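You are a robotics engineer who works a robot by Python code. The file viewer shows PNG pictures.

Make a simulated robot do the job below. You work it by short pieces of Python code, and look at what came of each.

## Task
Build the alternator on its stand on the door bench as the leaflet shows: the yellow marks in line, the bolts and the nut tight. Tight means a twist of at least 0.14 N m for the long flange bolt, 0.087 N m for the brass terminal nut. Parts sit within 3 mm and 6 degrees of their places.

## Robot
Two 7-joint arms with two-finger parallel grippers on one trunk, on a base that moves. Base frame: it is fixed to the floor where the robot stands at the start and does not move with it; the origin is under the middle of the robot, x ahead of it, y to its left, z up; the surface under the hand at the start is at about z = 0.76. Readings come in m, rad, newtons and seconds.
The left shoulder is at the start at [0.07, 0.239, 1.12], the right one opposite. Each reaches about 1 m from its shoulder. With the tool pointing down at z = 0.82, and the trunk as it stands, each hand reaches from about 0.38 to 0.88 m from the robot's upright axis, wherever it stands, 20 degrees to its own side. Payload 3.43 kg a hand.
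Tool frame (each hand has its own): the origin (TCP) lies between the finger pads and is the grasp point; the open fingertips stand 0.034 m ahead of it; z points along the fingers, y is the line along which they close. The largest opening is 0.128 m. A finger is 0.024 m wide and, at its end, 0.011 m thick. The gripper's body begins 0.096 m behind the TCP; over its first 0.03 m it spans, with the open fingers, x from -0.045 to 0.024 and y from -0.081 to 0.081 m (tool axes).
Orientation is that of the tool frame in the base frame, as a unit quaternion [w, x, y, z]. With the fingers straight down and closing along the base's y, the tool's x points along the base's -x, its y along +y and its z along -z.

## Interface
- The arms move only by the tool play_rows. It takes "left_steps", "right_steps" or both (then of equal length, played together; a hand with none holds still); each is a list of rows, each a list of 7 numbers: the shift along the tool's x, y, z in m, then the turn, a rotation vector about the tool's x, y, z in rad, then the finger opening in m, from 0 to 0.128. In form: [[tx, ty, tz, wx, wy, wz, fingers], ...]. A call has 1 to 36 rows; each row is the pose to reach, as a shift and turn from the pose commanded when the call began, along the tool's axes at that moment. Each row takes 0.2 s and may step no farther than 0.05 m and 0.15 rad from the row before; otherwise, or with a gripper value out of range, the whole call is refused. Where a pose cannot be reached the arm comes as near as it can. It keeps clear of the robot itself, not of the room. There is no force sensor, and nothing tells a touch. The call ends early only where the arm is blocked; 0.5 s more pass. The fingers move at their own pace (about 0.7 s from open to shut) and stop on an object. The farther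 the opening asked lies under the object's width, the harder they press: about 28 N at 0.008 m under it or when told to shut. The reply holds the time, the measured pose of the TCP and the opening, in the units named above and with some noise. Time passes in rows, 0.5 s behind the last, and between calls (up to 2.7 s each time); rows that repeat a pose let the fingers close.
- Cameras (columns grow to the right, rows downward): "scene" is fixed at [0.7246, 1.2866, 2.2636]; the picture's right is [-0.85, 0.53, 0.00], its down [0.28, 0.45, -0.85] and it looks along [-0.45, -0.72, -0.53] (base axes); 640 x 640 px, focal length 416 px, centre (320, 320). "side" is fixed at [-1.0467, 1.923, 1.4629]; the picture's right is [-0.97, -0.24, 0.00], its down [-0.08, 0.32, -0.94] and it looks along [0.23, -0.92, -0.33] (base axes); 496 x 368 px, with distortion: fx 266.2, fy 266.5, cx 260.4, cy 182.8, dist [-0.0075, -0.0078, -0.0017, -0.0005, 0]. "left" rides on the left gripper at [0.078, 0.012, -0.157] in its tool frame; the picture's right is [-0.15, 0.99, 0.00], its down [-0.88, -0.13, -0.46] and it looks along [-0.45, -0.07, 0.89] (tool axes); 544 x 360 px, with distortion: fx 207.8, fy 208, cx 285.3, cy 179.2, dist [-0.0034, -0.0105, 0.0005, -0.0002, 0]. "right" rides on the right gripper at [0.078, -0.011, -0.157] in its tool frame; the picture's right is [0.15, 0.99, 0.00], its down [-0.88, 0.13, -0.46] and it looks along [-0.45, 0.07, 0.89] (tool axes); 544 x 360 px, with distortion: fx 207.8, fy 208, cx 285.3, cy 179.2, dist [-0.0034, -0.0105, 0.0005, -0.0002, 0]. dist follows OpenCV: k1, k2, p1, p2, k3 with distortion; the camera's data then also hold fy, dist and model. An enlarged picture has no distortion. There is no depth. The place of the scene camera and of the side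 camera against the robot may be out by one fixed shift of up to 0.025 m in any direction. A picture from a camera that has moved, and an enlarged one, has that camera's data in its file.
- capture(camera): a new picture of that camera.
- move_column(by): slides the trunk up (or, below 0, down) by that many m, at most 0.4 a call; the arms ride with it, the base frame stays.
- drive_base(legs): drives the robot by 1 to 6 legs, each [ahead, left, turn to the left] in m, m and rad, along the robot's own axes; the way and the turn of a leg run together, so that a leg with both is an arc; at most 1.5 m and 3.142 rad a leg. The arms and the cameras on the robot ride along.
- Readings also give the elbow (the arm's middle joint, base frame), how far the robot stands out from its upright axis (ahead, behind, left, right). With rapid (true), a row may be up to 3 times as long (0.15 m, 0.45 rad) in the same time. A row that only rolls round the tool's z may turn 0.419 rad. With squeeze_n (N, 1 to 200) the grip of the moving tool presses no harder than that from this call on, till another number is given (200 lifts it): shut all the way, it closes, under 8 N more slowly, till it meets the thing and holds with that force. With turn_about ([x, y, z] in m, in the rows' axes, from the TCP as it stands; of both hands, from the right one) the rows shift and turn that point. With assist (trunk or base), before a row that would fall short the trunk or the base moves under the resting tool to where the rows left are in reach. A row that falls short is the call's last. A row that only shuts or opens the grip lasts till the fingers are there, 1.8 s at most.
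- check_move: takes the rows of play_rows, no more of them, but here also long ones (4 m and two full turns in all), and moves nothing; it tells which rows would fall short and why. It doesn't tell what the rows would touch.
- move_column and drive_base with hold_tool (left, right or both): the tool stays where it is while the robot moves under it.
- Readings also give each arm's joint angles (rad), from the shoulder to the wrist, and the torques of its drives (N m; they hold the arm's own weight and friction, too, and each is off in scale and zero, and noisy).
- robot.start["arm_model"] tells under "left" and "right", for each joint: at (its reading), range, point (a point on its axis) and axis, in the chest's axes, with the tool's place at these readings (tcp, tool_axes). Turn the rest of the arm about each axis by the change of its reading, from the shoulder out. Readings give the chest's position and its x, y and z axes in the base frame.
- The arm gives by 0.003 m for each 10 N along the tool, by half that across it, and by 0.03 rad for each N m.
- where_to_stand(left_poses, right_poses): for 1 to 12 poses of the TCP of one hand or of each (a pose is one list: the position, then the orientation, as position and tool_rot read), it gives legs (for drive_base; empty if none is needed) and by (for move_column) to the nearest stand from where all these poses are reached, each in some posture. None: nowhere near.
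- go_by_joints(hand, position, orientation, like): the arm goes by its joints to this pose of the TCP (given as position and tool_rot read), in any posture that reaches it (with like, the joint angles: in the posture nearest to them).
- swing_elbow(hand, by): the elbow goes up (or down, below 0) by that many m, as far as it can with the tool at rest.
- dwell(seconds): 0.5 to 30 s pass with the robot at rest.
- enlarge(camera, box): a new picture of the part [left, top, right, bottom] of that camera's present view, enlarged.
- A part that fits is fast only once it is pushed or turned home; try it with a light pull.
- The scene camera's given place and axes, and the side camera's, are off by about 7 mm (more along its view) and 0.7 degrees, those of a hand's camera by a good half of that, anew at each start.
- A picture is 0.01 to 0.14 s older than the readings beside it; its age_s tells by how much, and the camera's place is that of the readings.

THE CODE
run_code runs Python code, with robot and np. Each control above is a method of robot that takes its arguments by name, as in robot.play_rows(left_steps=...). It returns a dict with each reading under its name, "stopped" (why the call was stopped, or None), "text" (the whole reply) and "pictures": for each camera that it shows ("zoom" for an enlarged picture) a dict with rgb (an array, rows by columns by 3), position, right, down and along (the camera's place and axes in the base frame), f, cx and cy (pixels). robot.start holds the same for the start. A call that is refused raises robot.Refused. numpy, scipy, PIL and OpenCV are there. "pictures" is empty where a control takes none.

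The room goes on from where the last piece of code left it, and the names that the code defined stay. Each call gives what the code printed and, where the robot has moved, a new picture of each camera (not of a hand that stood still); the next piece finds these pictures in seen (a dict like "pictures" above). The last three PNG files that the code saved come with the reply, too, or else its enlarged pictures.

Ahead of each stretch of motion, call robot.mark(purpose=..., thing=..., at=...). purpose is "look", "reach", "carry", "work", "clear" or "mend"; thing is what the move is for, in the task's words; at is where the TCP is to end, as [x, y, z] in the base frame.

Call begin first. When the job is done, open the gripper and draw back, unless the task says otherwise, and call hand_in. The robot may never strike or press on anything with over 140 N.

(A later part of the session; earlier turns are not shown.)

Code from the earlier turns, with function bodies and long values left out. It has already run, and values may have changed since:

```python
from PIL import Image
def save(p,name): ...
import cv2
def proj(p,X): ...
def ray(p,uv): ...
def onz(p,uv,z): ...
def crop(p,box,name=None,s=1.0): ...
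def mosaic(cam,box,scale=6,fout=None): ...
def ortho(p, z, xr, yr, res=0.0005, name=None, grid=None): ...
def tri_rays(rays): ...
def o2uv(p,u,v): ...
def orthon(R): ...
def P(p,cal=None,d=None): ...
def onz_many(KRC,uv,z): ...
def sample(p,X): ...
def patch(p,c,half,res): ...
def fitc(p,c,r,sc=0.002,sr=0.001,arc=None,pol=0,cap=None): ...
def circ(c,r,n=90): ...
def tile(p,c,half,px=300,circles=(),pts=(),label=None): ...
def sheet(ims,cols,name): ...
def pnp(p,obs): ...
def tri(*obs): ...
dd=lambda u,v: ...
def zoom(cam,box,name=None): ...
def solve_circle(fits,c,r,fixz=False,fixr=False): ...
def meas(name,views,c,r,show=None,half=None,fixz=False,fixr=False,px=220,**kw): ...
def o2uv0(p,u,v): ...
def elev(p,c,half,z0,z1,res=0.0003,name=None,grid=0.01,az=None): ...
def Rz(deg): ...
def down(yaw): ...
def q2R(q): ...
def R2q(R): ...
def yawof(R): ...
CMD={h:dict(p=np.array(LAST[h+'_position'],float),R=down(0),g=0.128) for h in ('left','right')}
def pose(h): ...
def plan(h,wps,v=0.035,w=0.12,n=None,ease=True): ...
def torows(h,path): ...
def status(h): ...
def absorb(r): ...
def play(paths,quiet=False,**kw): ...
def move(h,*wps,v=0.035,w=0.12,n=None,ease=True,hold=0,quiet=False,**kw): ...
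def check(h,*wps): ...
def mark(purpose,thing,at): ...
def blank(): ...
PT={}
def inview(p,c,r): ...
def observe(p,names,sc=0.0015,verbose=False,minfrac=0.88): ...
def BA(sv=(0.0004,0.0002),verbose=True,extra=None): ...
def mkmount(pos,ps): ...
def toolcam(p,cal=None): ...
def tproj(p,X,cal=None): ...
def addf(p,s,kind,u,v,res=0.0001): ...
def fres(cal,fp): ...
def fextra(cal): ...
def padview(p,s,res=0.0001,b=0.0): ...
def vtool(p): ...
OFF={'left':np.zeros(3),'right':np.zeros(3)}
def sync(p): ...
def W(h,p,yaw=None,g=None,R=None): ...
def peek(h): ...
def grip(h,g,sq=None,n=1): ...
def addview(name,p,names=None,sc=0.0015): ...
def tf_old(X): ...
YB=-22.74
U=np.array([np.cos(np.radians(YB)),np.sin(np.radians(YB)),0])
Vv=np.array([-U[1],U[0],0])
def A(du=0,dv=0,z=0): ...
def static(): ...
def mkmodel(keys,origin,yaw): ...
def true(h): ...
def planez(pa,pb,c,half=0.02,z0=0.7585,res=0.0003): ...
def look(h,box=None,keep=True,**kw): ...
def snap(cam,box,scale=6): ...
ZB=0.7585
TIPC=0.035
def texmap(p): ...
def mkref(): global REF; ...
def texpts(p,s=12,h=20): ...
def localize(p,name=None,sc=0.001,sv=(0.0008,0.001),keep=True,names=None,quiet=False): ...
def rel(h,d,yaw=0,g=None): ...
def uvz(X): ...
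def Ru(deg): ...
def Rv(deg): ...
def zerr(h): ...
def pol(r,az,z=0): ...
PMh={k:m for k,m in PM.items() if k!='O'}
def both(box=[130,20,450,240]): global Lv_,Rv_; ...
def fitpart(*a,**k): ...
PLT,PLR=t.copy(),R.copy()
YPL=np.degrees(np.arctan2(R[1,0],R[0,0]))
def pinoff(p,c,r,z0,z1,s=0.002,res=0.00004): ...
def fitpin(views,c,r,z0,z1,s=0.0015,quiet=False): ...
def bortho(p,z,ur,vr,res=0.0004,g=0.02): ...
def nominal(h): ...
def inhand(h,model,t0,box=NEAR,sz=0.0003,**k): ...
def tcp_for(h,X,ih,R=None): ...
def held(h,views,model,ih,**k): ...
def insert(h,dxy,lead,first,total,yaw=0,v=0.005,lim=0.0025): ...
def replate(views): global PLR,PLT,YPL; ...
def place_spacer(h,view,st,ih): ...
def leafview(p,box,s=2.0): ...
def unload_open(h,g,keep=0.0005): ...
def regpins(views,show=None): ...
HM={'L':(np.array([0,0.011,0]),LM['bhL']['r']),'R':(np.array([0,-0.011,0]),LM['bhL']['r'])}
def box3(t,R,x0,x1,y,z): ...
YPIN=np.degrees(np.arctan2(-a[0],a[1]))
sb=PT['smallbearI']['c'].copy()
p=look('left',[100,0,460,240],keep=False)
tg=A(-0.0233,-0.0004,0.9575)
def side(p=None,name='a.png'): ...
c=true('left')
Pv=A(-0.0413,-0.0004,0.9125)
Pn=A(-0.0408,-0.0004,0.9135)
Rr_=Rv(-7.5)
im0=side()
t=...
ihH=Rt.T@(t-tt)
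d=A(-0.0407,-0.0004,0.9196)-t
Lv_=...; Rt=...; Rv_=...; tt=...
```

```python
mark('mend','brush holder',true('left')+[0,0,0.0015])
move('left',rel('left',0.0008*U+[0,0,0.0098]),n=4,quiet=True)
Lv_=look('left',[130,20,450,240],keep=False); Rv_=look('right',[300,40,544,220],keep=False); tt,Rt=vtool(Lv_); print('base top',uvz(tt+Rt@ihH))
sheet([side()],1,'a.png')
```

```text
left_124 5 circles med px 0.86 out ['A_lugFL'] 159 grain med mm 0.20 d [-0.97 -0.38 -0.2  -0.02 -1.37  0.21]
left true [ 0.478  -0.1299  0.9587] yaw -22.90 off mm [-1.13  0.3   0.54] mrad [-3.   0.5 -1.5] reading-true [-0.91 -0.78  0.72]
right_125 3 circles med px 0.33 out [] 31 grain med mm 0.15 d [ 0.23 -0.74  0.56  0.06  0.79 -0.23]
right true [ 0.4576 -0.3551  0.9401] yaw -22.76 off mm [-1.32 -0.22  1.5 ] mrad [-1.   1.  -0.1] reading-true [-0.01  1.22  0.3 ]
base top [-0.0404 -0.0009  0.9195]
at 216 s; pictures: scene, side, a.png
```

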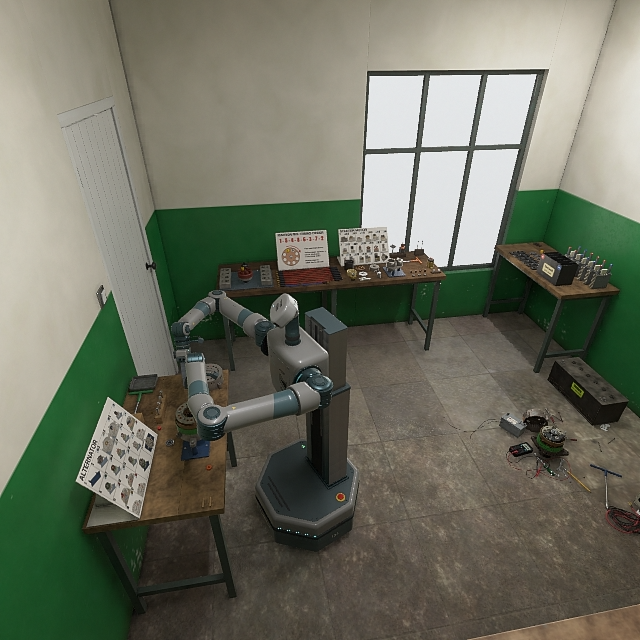

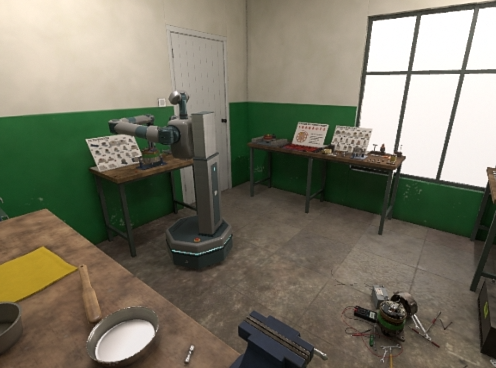

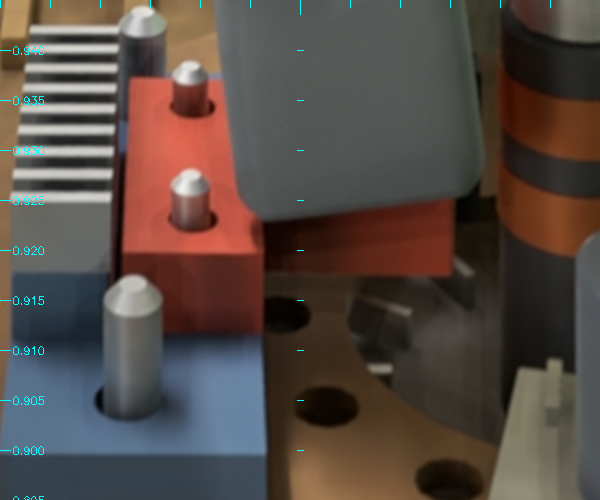

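```python
mark('mend','brush holder',true('left')+0.002*U)
move('left',rel('left',0.0021*U+0.0004*Vv+[0,0,0.0006]),n=4,quiet=True)
Lv_=look('left',[130,20,450,240],keep=False); Rv_=look('right',[300,40,544,220],keep=False); tt,Rt=vtool(Lv_); print('base top',uvz(tt+Rt@ihH)); replate([Lv_,Rv_])
sheet([side()],1,'a.png')
```

```text
left_126 5 circles med px 0.69 out ['A_lugFL'] 163 grain med mm 0.19 d [-0.29  0.28 -0.74  0.16 -1.5   0.94]
left true [ 0.4797 -0.13    0.9595] yaw -22.89 off mm [-1.55  0.63  0.78] mrad [-2.5  1.3 -1.3] reading-true [-0.68  0.32  1.88]
right_127 3 circles med px 0.35 out [] 30 grain med mm 0.15 d [ 0.25 -0.77  0.68  0.03  0.72 -0.23]
right true [ 0.4575 -0.355   0.9401] yaw -22.76 off mm [-1.47 -0.13  1.47] mrad [-1.   0.8 -0.1] reading-true [0.03 1.23 0.23]
base top [-0.0389 -0.0003  0.9203]
part t [ 0.5042 -0.1402  0.9035] rel axis (u,v) mm [-0.37 -0.27] yaw -23.01 tilt(z axis xy) mrad [-0.6  3.1] sd [0.07 0.06 0.08 5.48 3.33 2.4 ]
     {'l': (2, 0.2), 'r': (3, 0.4)}
at 217 s; pictures: scene, side, a.png
```

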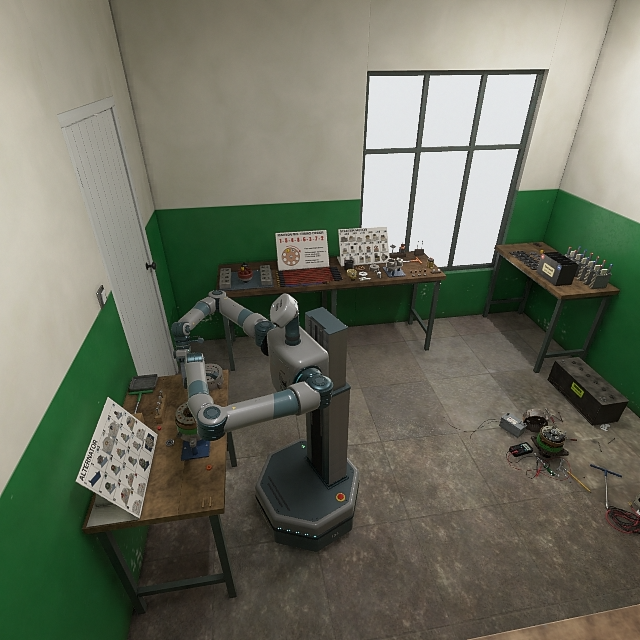

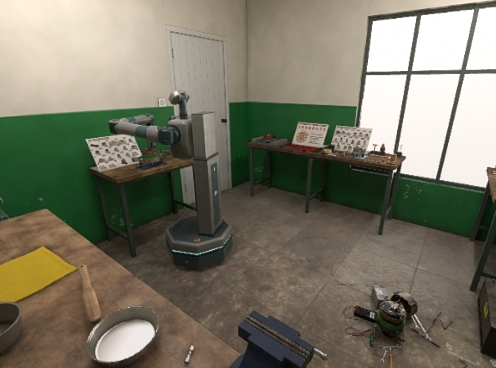

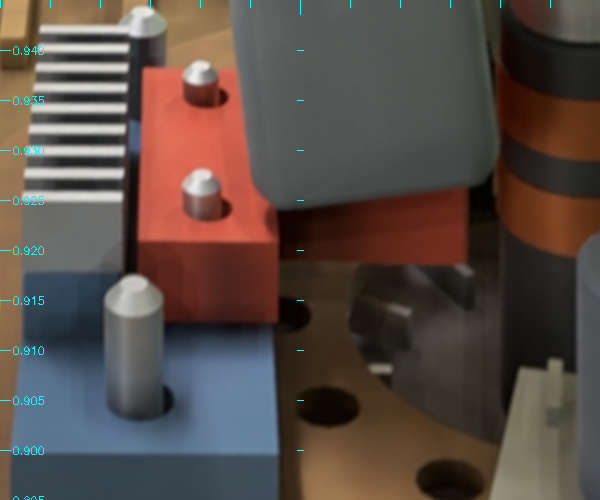

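```python
mark('mend','brush holder',true('left')+[0,0,-0.001])
move('left',rel('left',0.0002*U+[0,0,-0.0015]),n=3,quiet=True)
Lv_=look('left',[130,20,450,240],keep=False); Rv_=look('right',[300,40,544,220],keep=False); tt,Rt=vtool(Lv_); print('base top',uvz(tt+Rt@ihH)); im0=side()
if (tt+Rt@ihH)[2]<0.9198:
    mark('clear','brush holder',true('left'))
    grip('left',0.024)
    Rv_=look('right',[300,40,544,220],keep=False)
sheet([im0,side()],2,'a.png')
```

```text
left_128 5 circles med px 0.64 out ['A_lugFL'] 144 grain med mm 0.22 d [-0.2   0.75 -1.14  0.51 -0.62  0.37]
left true [ 0.4797 -0.1302  0.9588] yaw -22.88 off mm [-1.75  0.57  1.6 ] mrad [-2.   1.5 -1.2] reading-true [-0.47  0.86  2.16]
right_129 3 circles med px 0.43 out [] 30 grain med mm 0.15 d [ 0.33 -0.72  0.75  0.09  0.78 -0.3 ]
right true [ 0.4575 -0.3549  0.9401] yaw -22.75 off mm [-1.45 -0.04  1.47] mrad [-1.1  0.8 -0.1] reading-true [0.02 1.24 0.23]
base top [-0.0388 -0.0005  0.9196]
left opening 0.0239 t 218.3
right_130 3 circles med px 0.39 out [] 31 grain med mm 0.15 d [ 0.36 -0.72  0.71  0.14  0.73 -0.2 ]
right true [ 0.4575 -0.3549  0.94  ] yaw -22.75 off mm [-1.42 -0.03  1.39] mrad [-1.1  0.8  0. ] reading-true [0.08 1.23 0.21]
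at 218 s; pictures: scene, left, side, a.png
```

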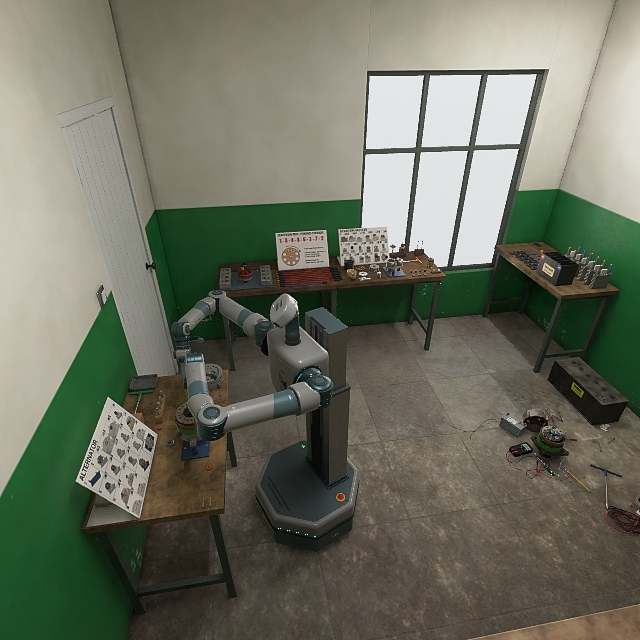

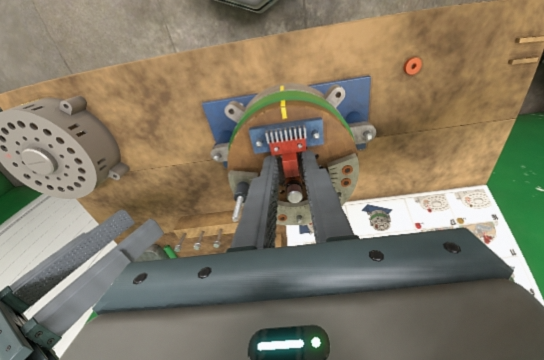

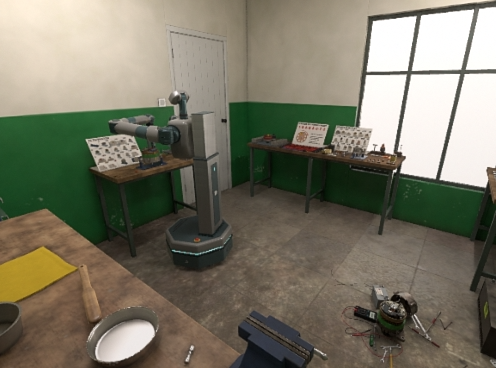

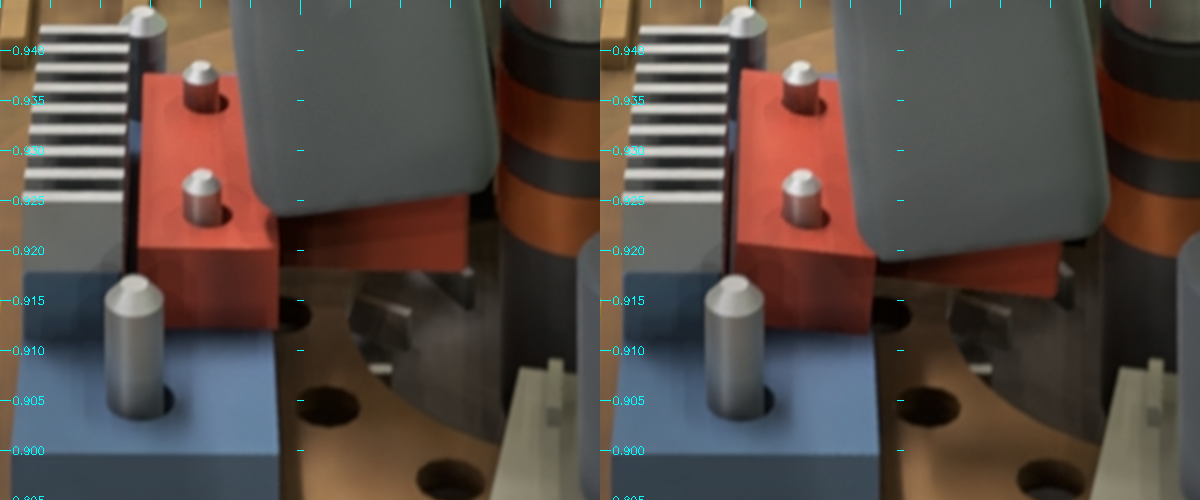

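```python
mark('clear','brush holder',true('left')+[0,0,0.04])
move('left',rel('left',-0.002*U+[0,0,0.02]),(CMD['left']['p']+0.004*U+[0,0,0.045],down(YB),0.036),n=6,quiet=True)
def holdertilt(name='a.png'):
    global Rv_
    Rv_=look('right',[300,40,544,220],keep=False)
    im=elev(Rv_,A(-0.025,-0.007),0.03,0.900,0.945,res=0.00005,grid=0.005,az=np.radians(YB+90)); Image.fromarray(im).save(name); return im
holdertilt();
```

```text
right_131 3 circles med px 0.48 out [] 28 grain med mm 0.18 d [ 0.41 -0.77  0.79  0.16  0.68 -0.27]
right true [ 0.4576 -0.355   0.94  ] yaw -22.74 off mm [-1.37 -0.1   1.36] mrad [-1.1  0.6  0.1] reading-true [0.04 1.2  0.24]
at 220 s; pictures: scene, left, side, a.png
```

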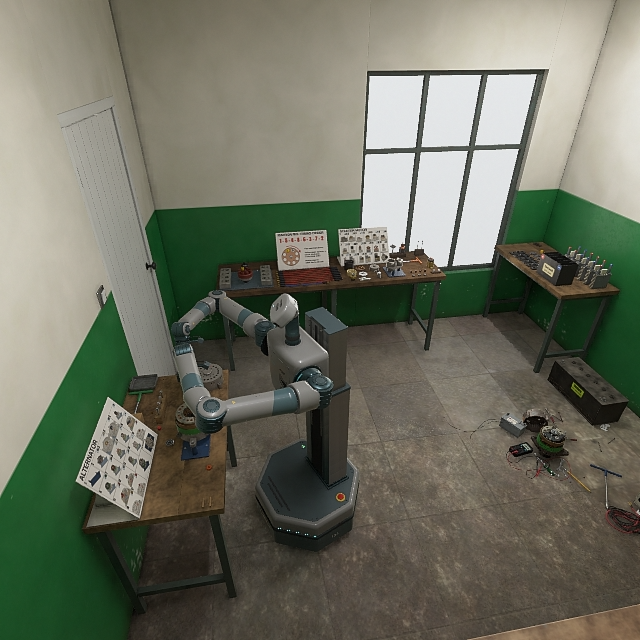

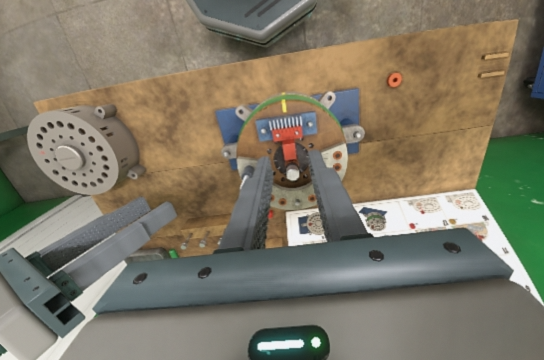

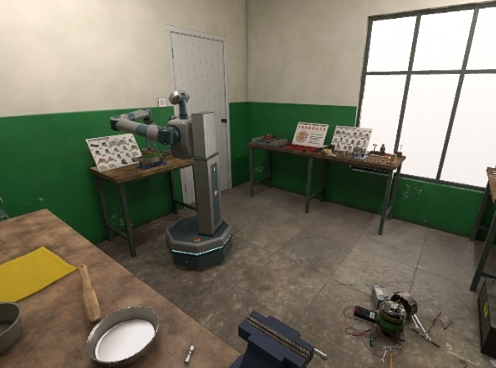

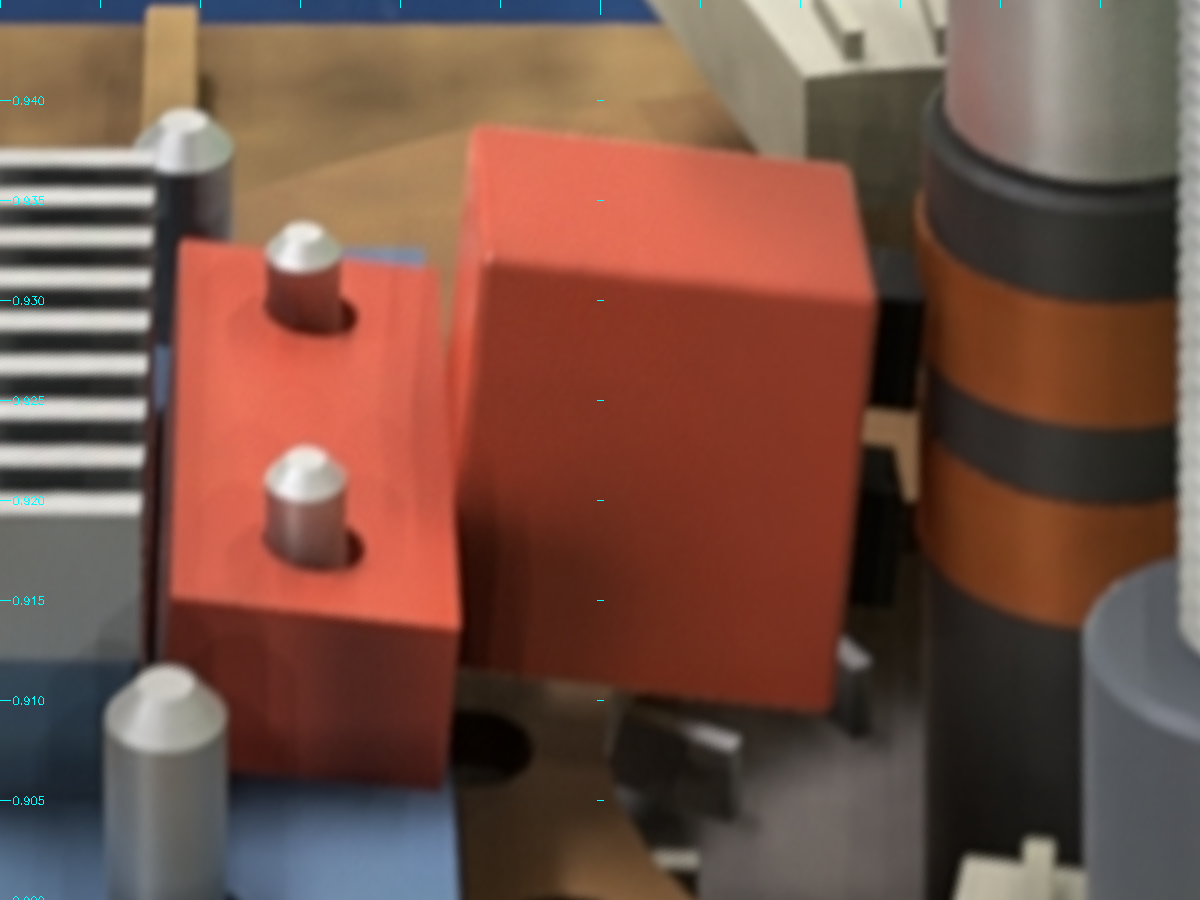

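```python
im=holdertilt('a.png')
s=robot.capture(camera='scene')['pictures']['scene']; Image.fromarray(s['rgb']).save('b.png')
l=robot.capture(camera='left')['pictures']['left']; r=robot.capture(camera='right')['pictures']['right']
sheet([cv2.resize(l['rgb'],None,fx=1.8,fy=1.8),cv2.resize(r['rgb'],None,fx=1.8,fy=1.8)],2,'c.png')
import os; print(os.listdir('.'))
```

```text
right_132 3 circles med px 0.48 out [] 30 grain med mm 0.15 d [ 0.3  -0.87  0.74  0.09  0.71 -0.24]
right true [ 0.4576 -0.355   0.9399] yaw -22.74 off mm [-1.36 -0.14  1.31] mrad [-0.9  0.7  0.1] reading-true [0.03 1.24 0.29]
['now.json', '.link', '.new', 'a.png', '.mark', 'c.png', '.shown', 'printed.txt', 'pics', 'b.png']
at 220 s; pictures: a.png, b.png, c.png
```

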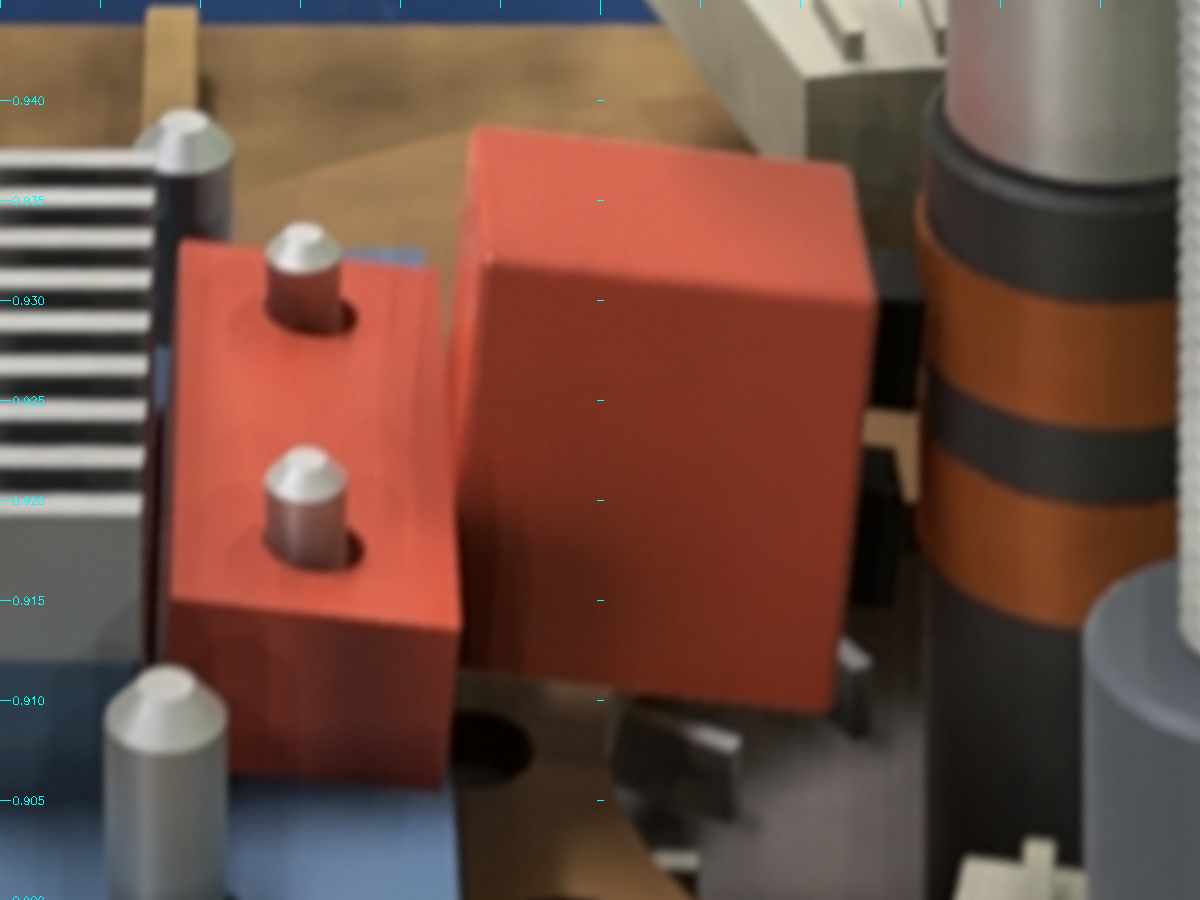

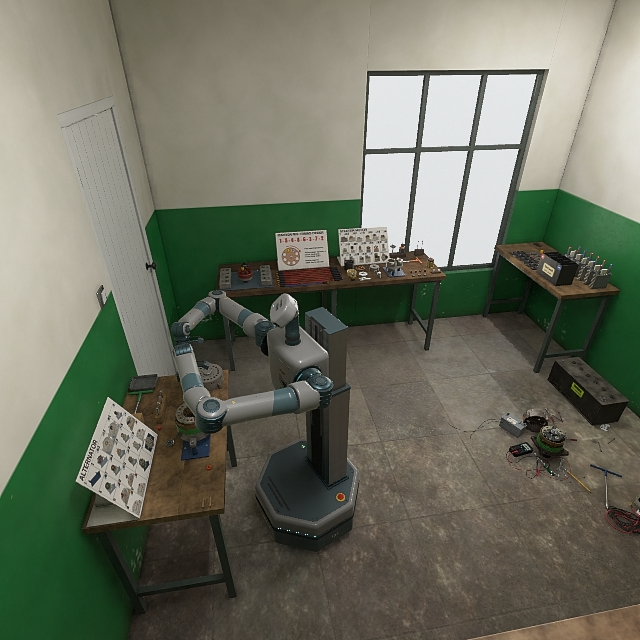

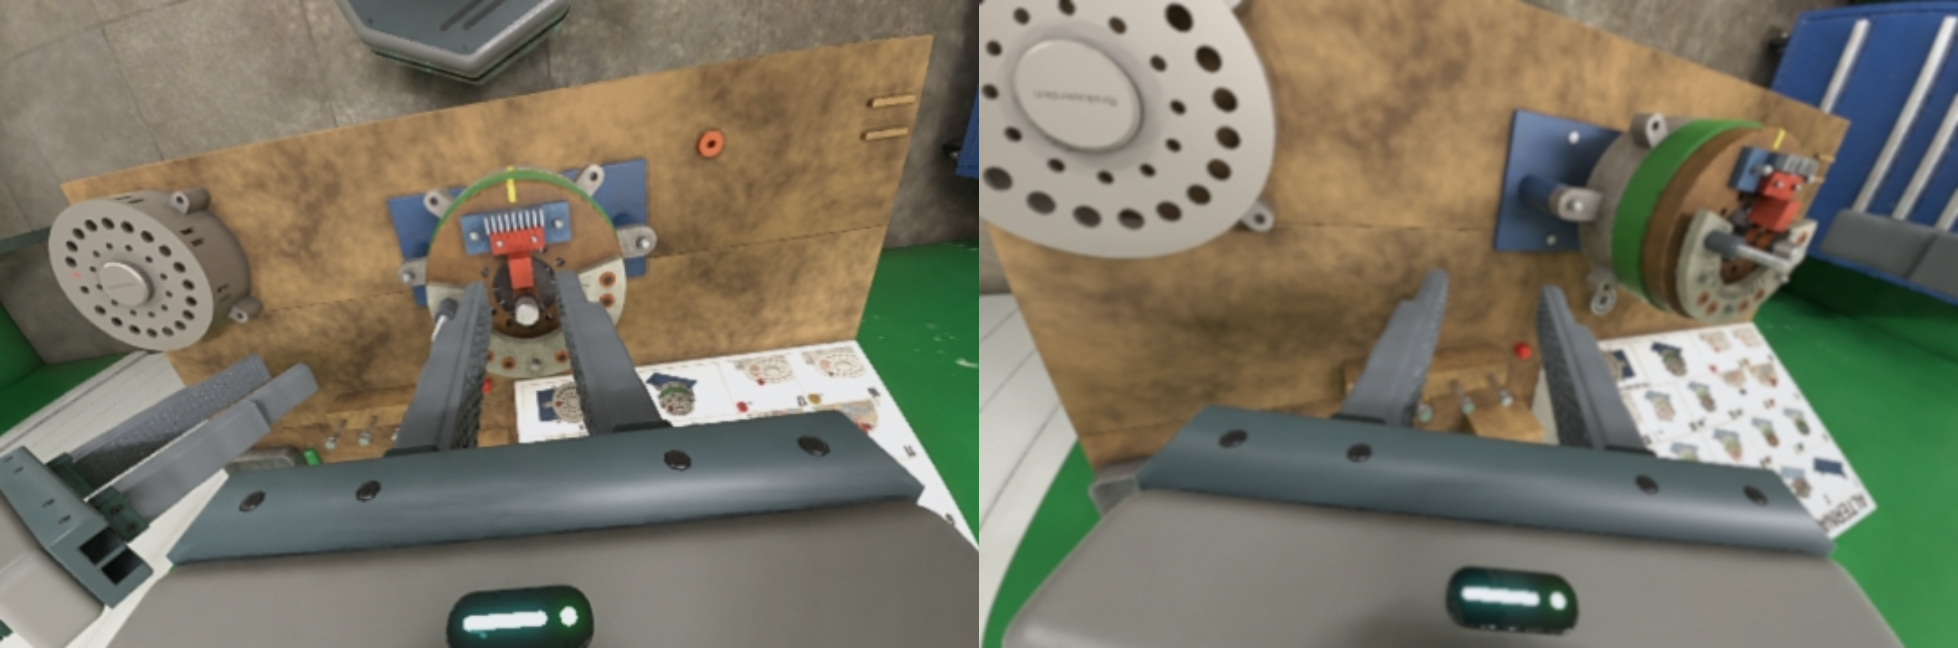

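```python
Lv=look('left',[160,40,420,220],keep=False)
replate([Lv,Rv_]); print(uvz(PLT),YPL)
a=elev(Rv_,A(-0.045,-0.016),0.045,0.875,0.945,res=0.0001,grid=0.005,az=np.radians(YB+90))
b=bortho(Lv,0.9105,(-0.085,0.015),(-0.05,0.05),res=0.000143,g=0.01)
sheet([a,b],2,'a.png')
```

```text
left_133 5 circles med px 0.57 out ['A_lugFL'] 137 grain med mm 0.19 d [-0.52  0.07  1.26 -0.56 -1.56  0.35]
left true [ 0.4841 -0.1322  1.0035] yaw -22.91 off mm [-0.99  0.05  1.21] mrad [ 0.1 -1.2 -2.9] reading-true [-0.92  1.32  0.25]
part t [ 0.5042 -0.1403  0.9035] rel axis (u,v) mm [-0.35 -0.4 ] yaw -23.02 tilt(z axis xy) mrad [-0.6  1.1] sd [0.06 0.05 0.08 5.35 2.68 1.73]
     {'l': (4, 0.5), 'r': (3, 0.6)}
[-0.0003 -0.0004  0.9035] -23.01598426007308
at 220 s; pictures: a.png
```

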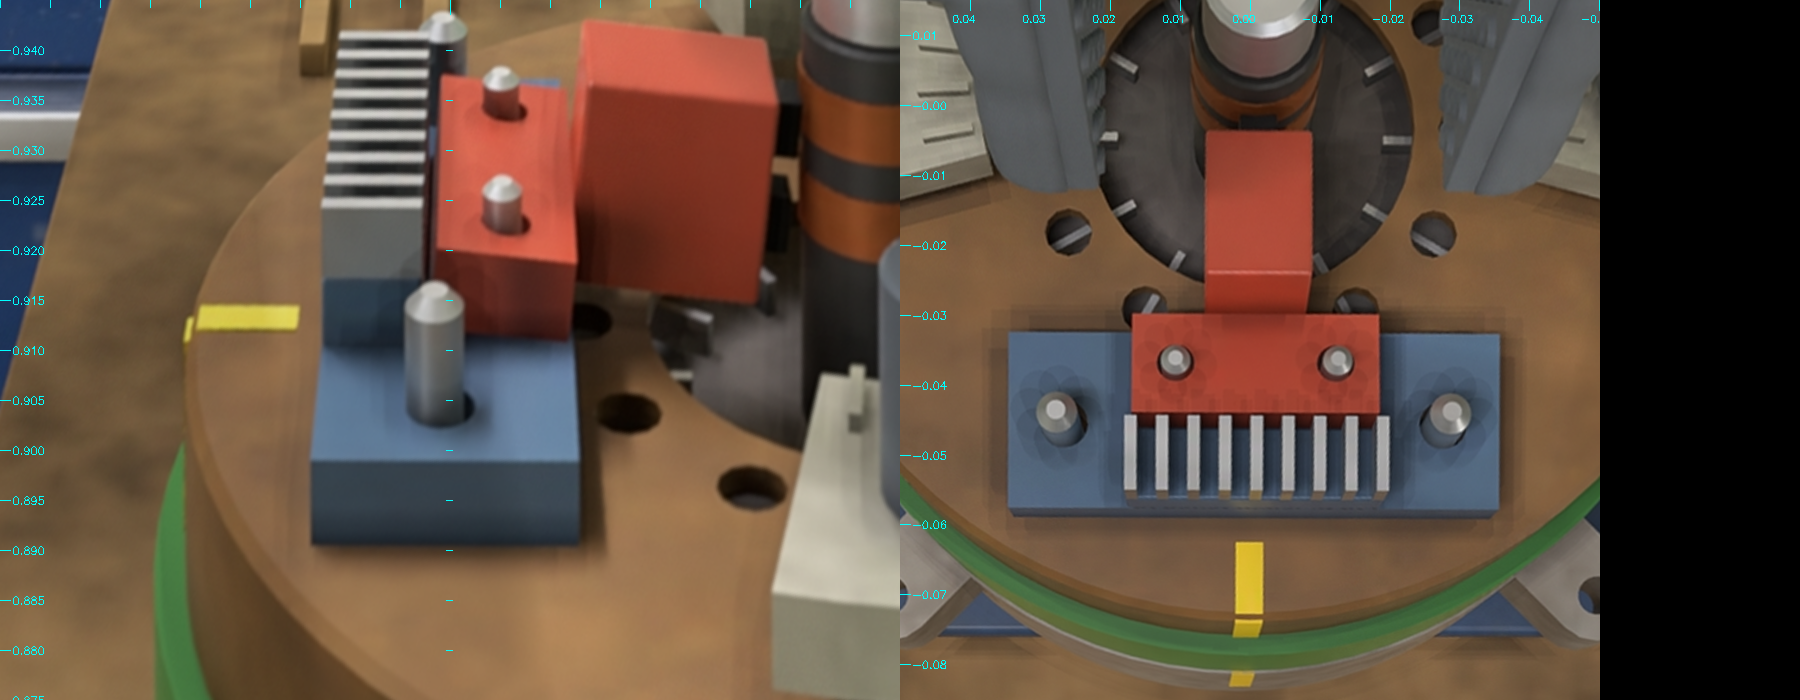

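```python
tgt=A(-0.0862,-0.0004,0.929)
mark('mend','brown plate under the leaning brush holder',tgt)
move('left',W('left',A(-0.075,-0.0004,0.985),YB,0.012),W('left',A(-0.0885,-0.0004,0.950),YB,0.003),W('left',tgt,YB,0.003),v=0.025)
Lv=look('left',[100,0,460,240],keep=False); print(uvz(true('left')))
Rv_=look('right',[300,20,544,220],keep=False)
a=elev(Rv_,A(-0.06,-0.0),0.05,0.875,0.945,res=0.0001,grid=0.005,az=np.radians(YB+90))
b=bortho(Lv,0.9033,(-0.11,-0.02),(-0.05,0.05),res=0.000143,g=0.01)
sheet([a,b],2,'a.png')
```

```text
left p [ 0.4235 -0.1066  0.9291] yaw -23.1 err mm [-2.5  0.6  1.3] mrad [ 2.  -0.4 -5.7] g 0.0043 
   q [ 1.62  0.04 -1.48  1.94 -1.49  1.63 -1.64] tau [25.19, -0.19, 9.72, -1.08, 0.07, 0.07, 0.01] elbow [0.4964, 0.2219, 1.1436]
left_134 5 circles med px 0.61 out ['A_lugFL'] 140 grain med mm 0.16 d [-0.07  0.29  0.54  0.12 -1.23  0.34]
left true [ 0.4247 -0.1068  0.9287] yaw -22.89 off mm [-1.33  0.33  0.9 ] mrad [ 0.5 -2.6 -2.6] reading-true [-1.16  0.22  0.41]
[-0.0866 -0.0003  0.9287]
right_135 3 circles med px 0.76 out [] 54 grain med mm 0.14 d [ 0.39 -0.42  0.37  0.21  0.56 -0.01]
right true [ 0.4575 -0.3547  0.9398] yaw -22.78 off mm [-1.42  0.18  1.17] mrad [-1.2  0.9 -0.5] reading-true [-0.01  1.02  0.43]
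at 222 s; pictures: scene, left, side, a.png
```

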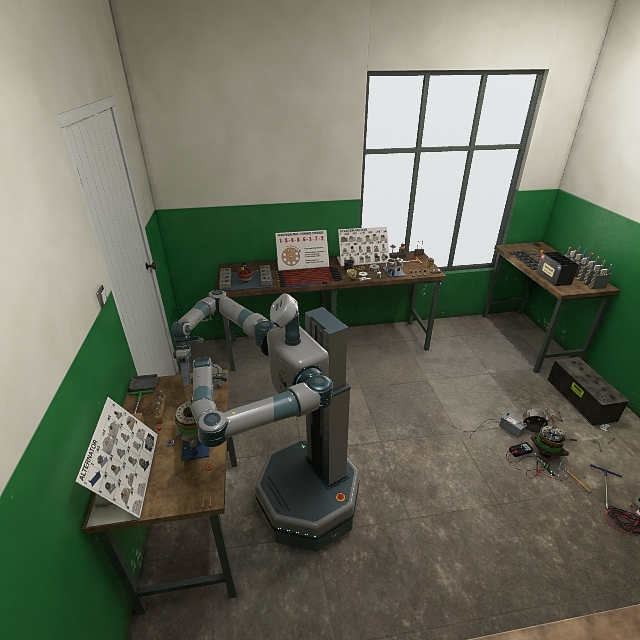

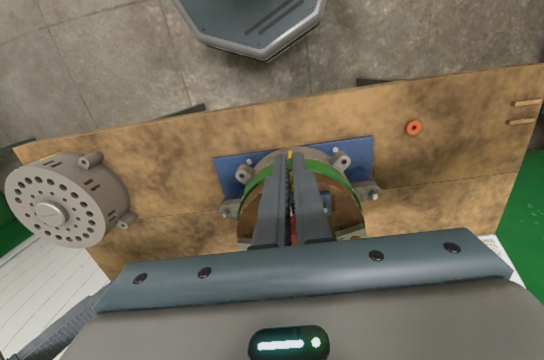

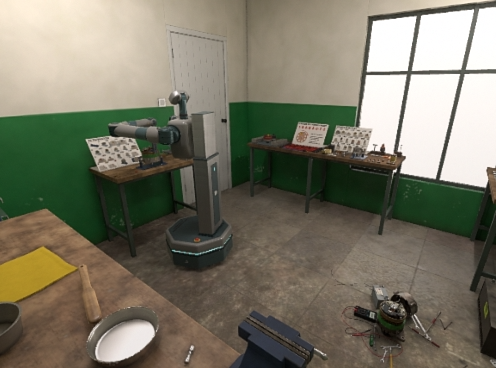

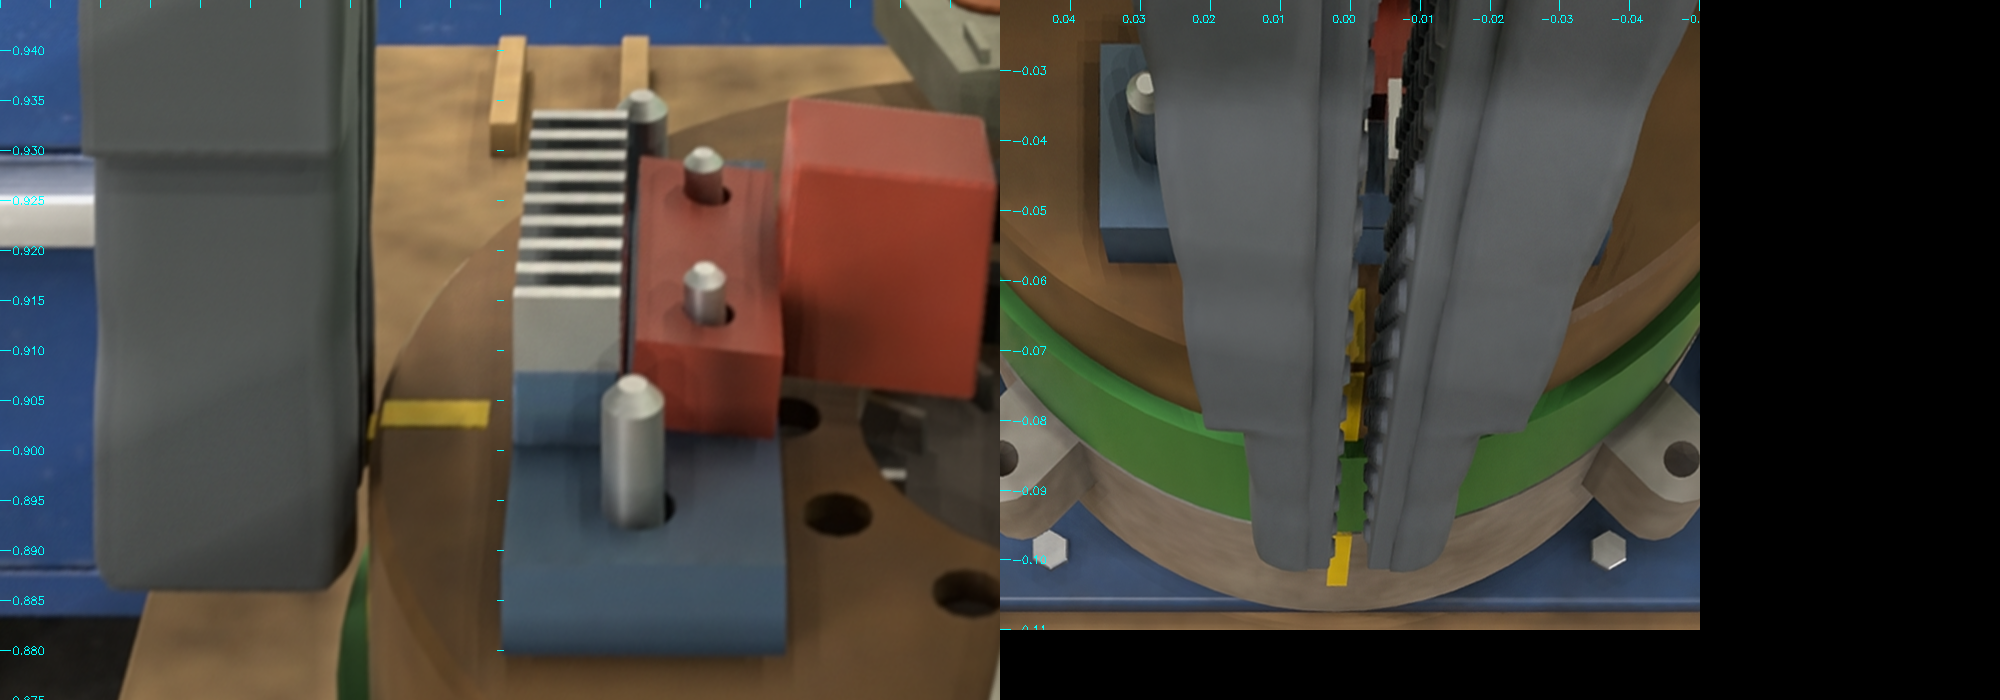

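```python
mark('mend','brown plate under the leaning brush holder',true('left')+0.0027*U)
move('left',rel('left',0.0027*U),n=3,ease=False,quiet=True)
Lv=look('left',[100,0,460,240],keep=False); print(uvz(true('left')))
Rv_=look('right',[300,20,544,220],keep=False)
a=elev(Rv_,A(-0.06,-0.0),0.02,0.875,0.945,res=0.0001,grid=0.005,az=np.radians(YB+90))
b=elev(Rv_,A(-0.025,-0.007),0.03,0.900,0.945,res=0.00005,grid=0.005,az=np.radians(YB+90))
t,R=fitpart(PMh,[Rv_],PLT,PLR,sc=0.0025,sig_r=(0.001,0.001,0.005),sig_t=(0.003,0.003,0.0001))
Image.fromarray(b).save('b.png'); Image.fromarray(a).save('a.png')
```

```text
left_136 5 circles med px 0.84 out ['A_lugFL'] 141 grain med mm 0.19 d [-0.14  0.16 -0.11 -0.05  0.   -0.23]
left true [ 0.4268 -0.1075  0.929 ] yaw -22.88 off mm [-1.63  0.68  1.26] mrad [ 0.4 -2.3 -2.4] reading-true [-0.95  0.01  0.76]
[-0.0843 -0.0001  0.929 ]
right_137 3 circles med px 0.92 out [] 55 grain med mm 0.14 d [ 0.35 -0.43  0.37  0.24  0.64 -0.1 ]
right true [ 0.4573 -0.3548  0.9399] yaw -22.78 off mm [-1.59  0.14  1.31] mrad [-1.2  0.8 -0.6] reading-true [0.06 1.06 0.39]
part t [ 0.5049 -0.1405  0.9035] rel axis (u,v) mm [ 0.37 -0.29] yaw -23.13 tilt(z axis xy) mrad [-0.7  1.1] sd [0.12 0.17 0.1  0.99 0.95 2.27]
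     {'r': (3, 0.2)}
at 223 s; pictures: scene, side, b.png, a.png
```

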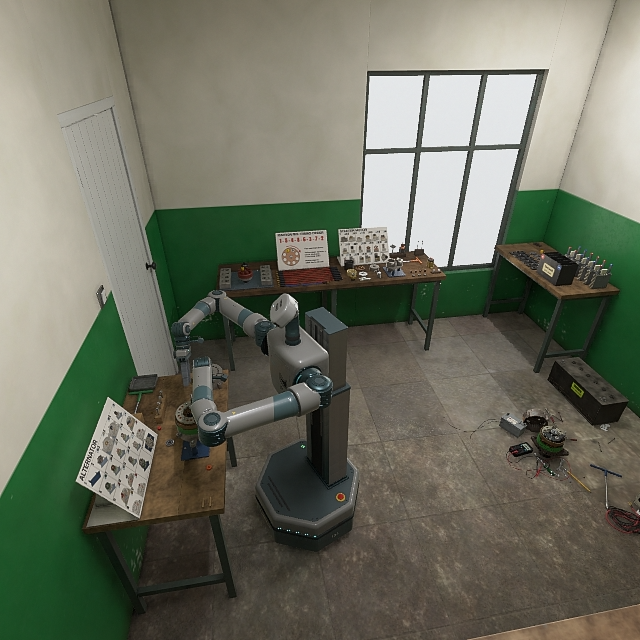

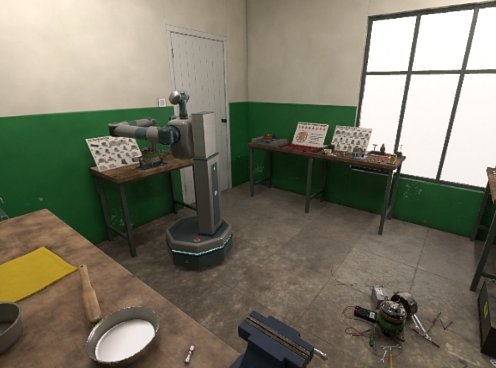

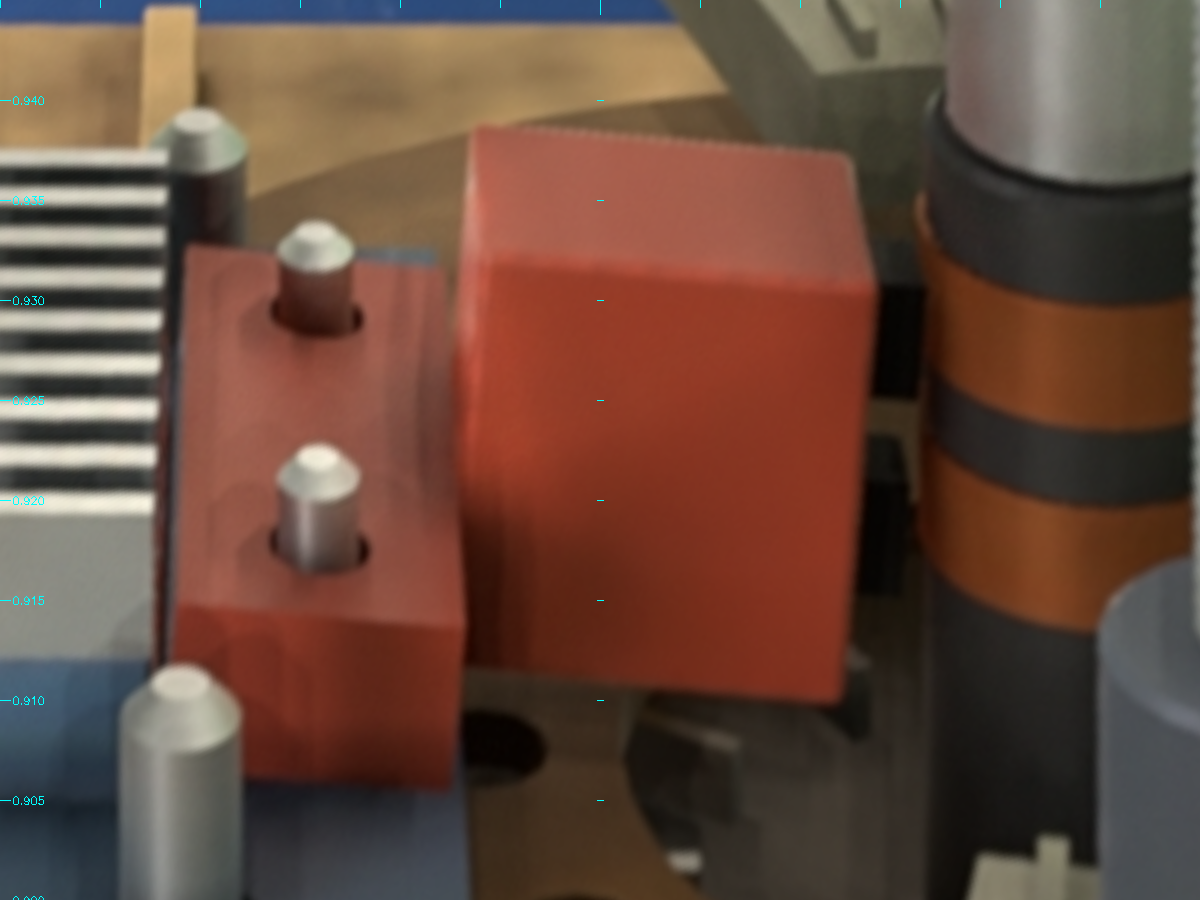

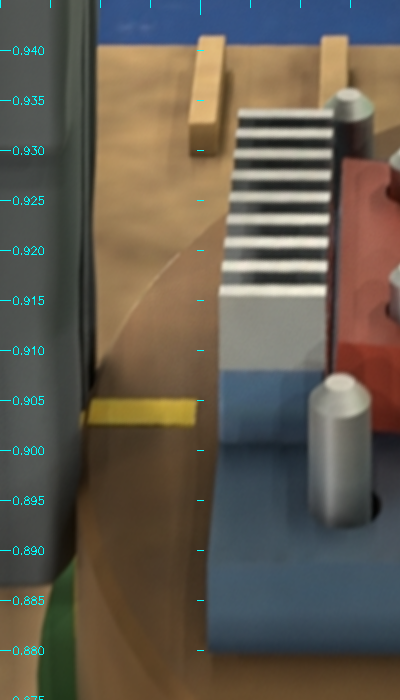

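```python
mark('mend','brown plate under the leaning brush holder',true('left')+0.0008*U)
move('left',rel('left',0.0008*U),n=2,ease=False,quiet=True)
Lv=look('left',[100,0,460,240],keep=False); print(uvz(true('left')))
Rv_=look('right',[300,20,544,220],keep=False)
a=elev(Rv_,A(-0.06,-0.0),0.02,0.875,0.945,res=0.0001,grid=0.005,az=np.radians(YB+90))
b=elev(Rv_,A(-0.025,-0.007),0.03,0.900,0.945,res=0.00005,grid=0.005,az=np.radians(YB+90))
t,R=fitpart(PMh,[Rv_],PLT,PLR,sc=0.0025,sig_r=(0.001,0.001,0.005),sig_t=(0.003,0.003,0.0001))
sheet([b,a],2,'a.png')
```

```text
left_138 5 circles med px 0.79 out ['A_lugFL'] 150 grain med mm 0.16 d [ 0.2   0.47 -0.14  0.71 -1.11  0.17]
left true [ 0.4277 -0.1081  0.9292] yaw -22.85 off mm [-1.49  0.38  1.39] mrad [ 1.5 -1.3 -1.9] reading-true [-0.72  0.13 -0.28]
[-0.0833 -0.0003  0.9292]
right_139 3 circles med px 0.82 out [] 54 grain med mm 0.14 d [ 0.45 -0.34  0.47  0.35  0.49 -0.05]
right true [ 0.4575 -0.3546  0.9398] yaw -22.77 off mm [-1.46  0.3   1.23] mrad [-1.4  0.8 -0.5] reading-true [0.03 1.   0.47]
part t [ 0.5057 -0.1409  0.9035] rel axis (u,v) mm [ 1.29 -0.43] yaw -23.15 tilt(z axis xy) mrad [-0.7  1.1] sd [0.12 0.17 0.1  0.99 0.95 2.27]
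     {'r': (3, 0.2)}
at 224 s; pictures: scene, side
```

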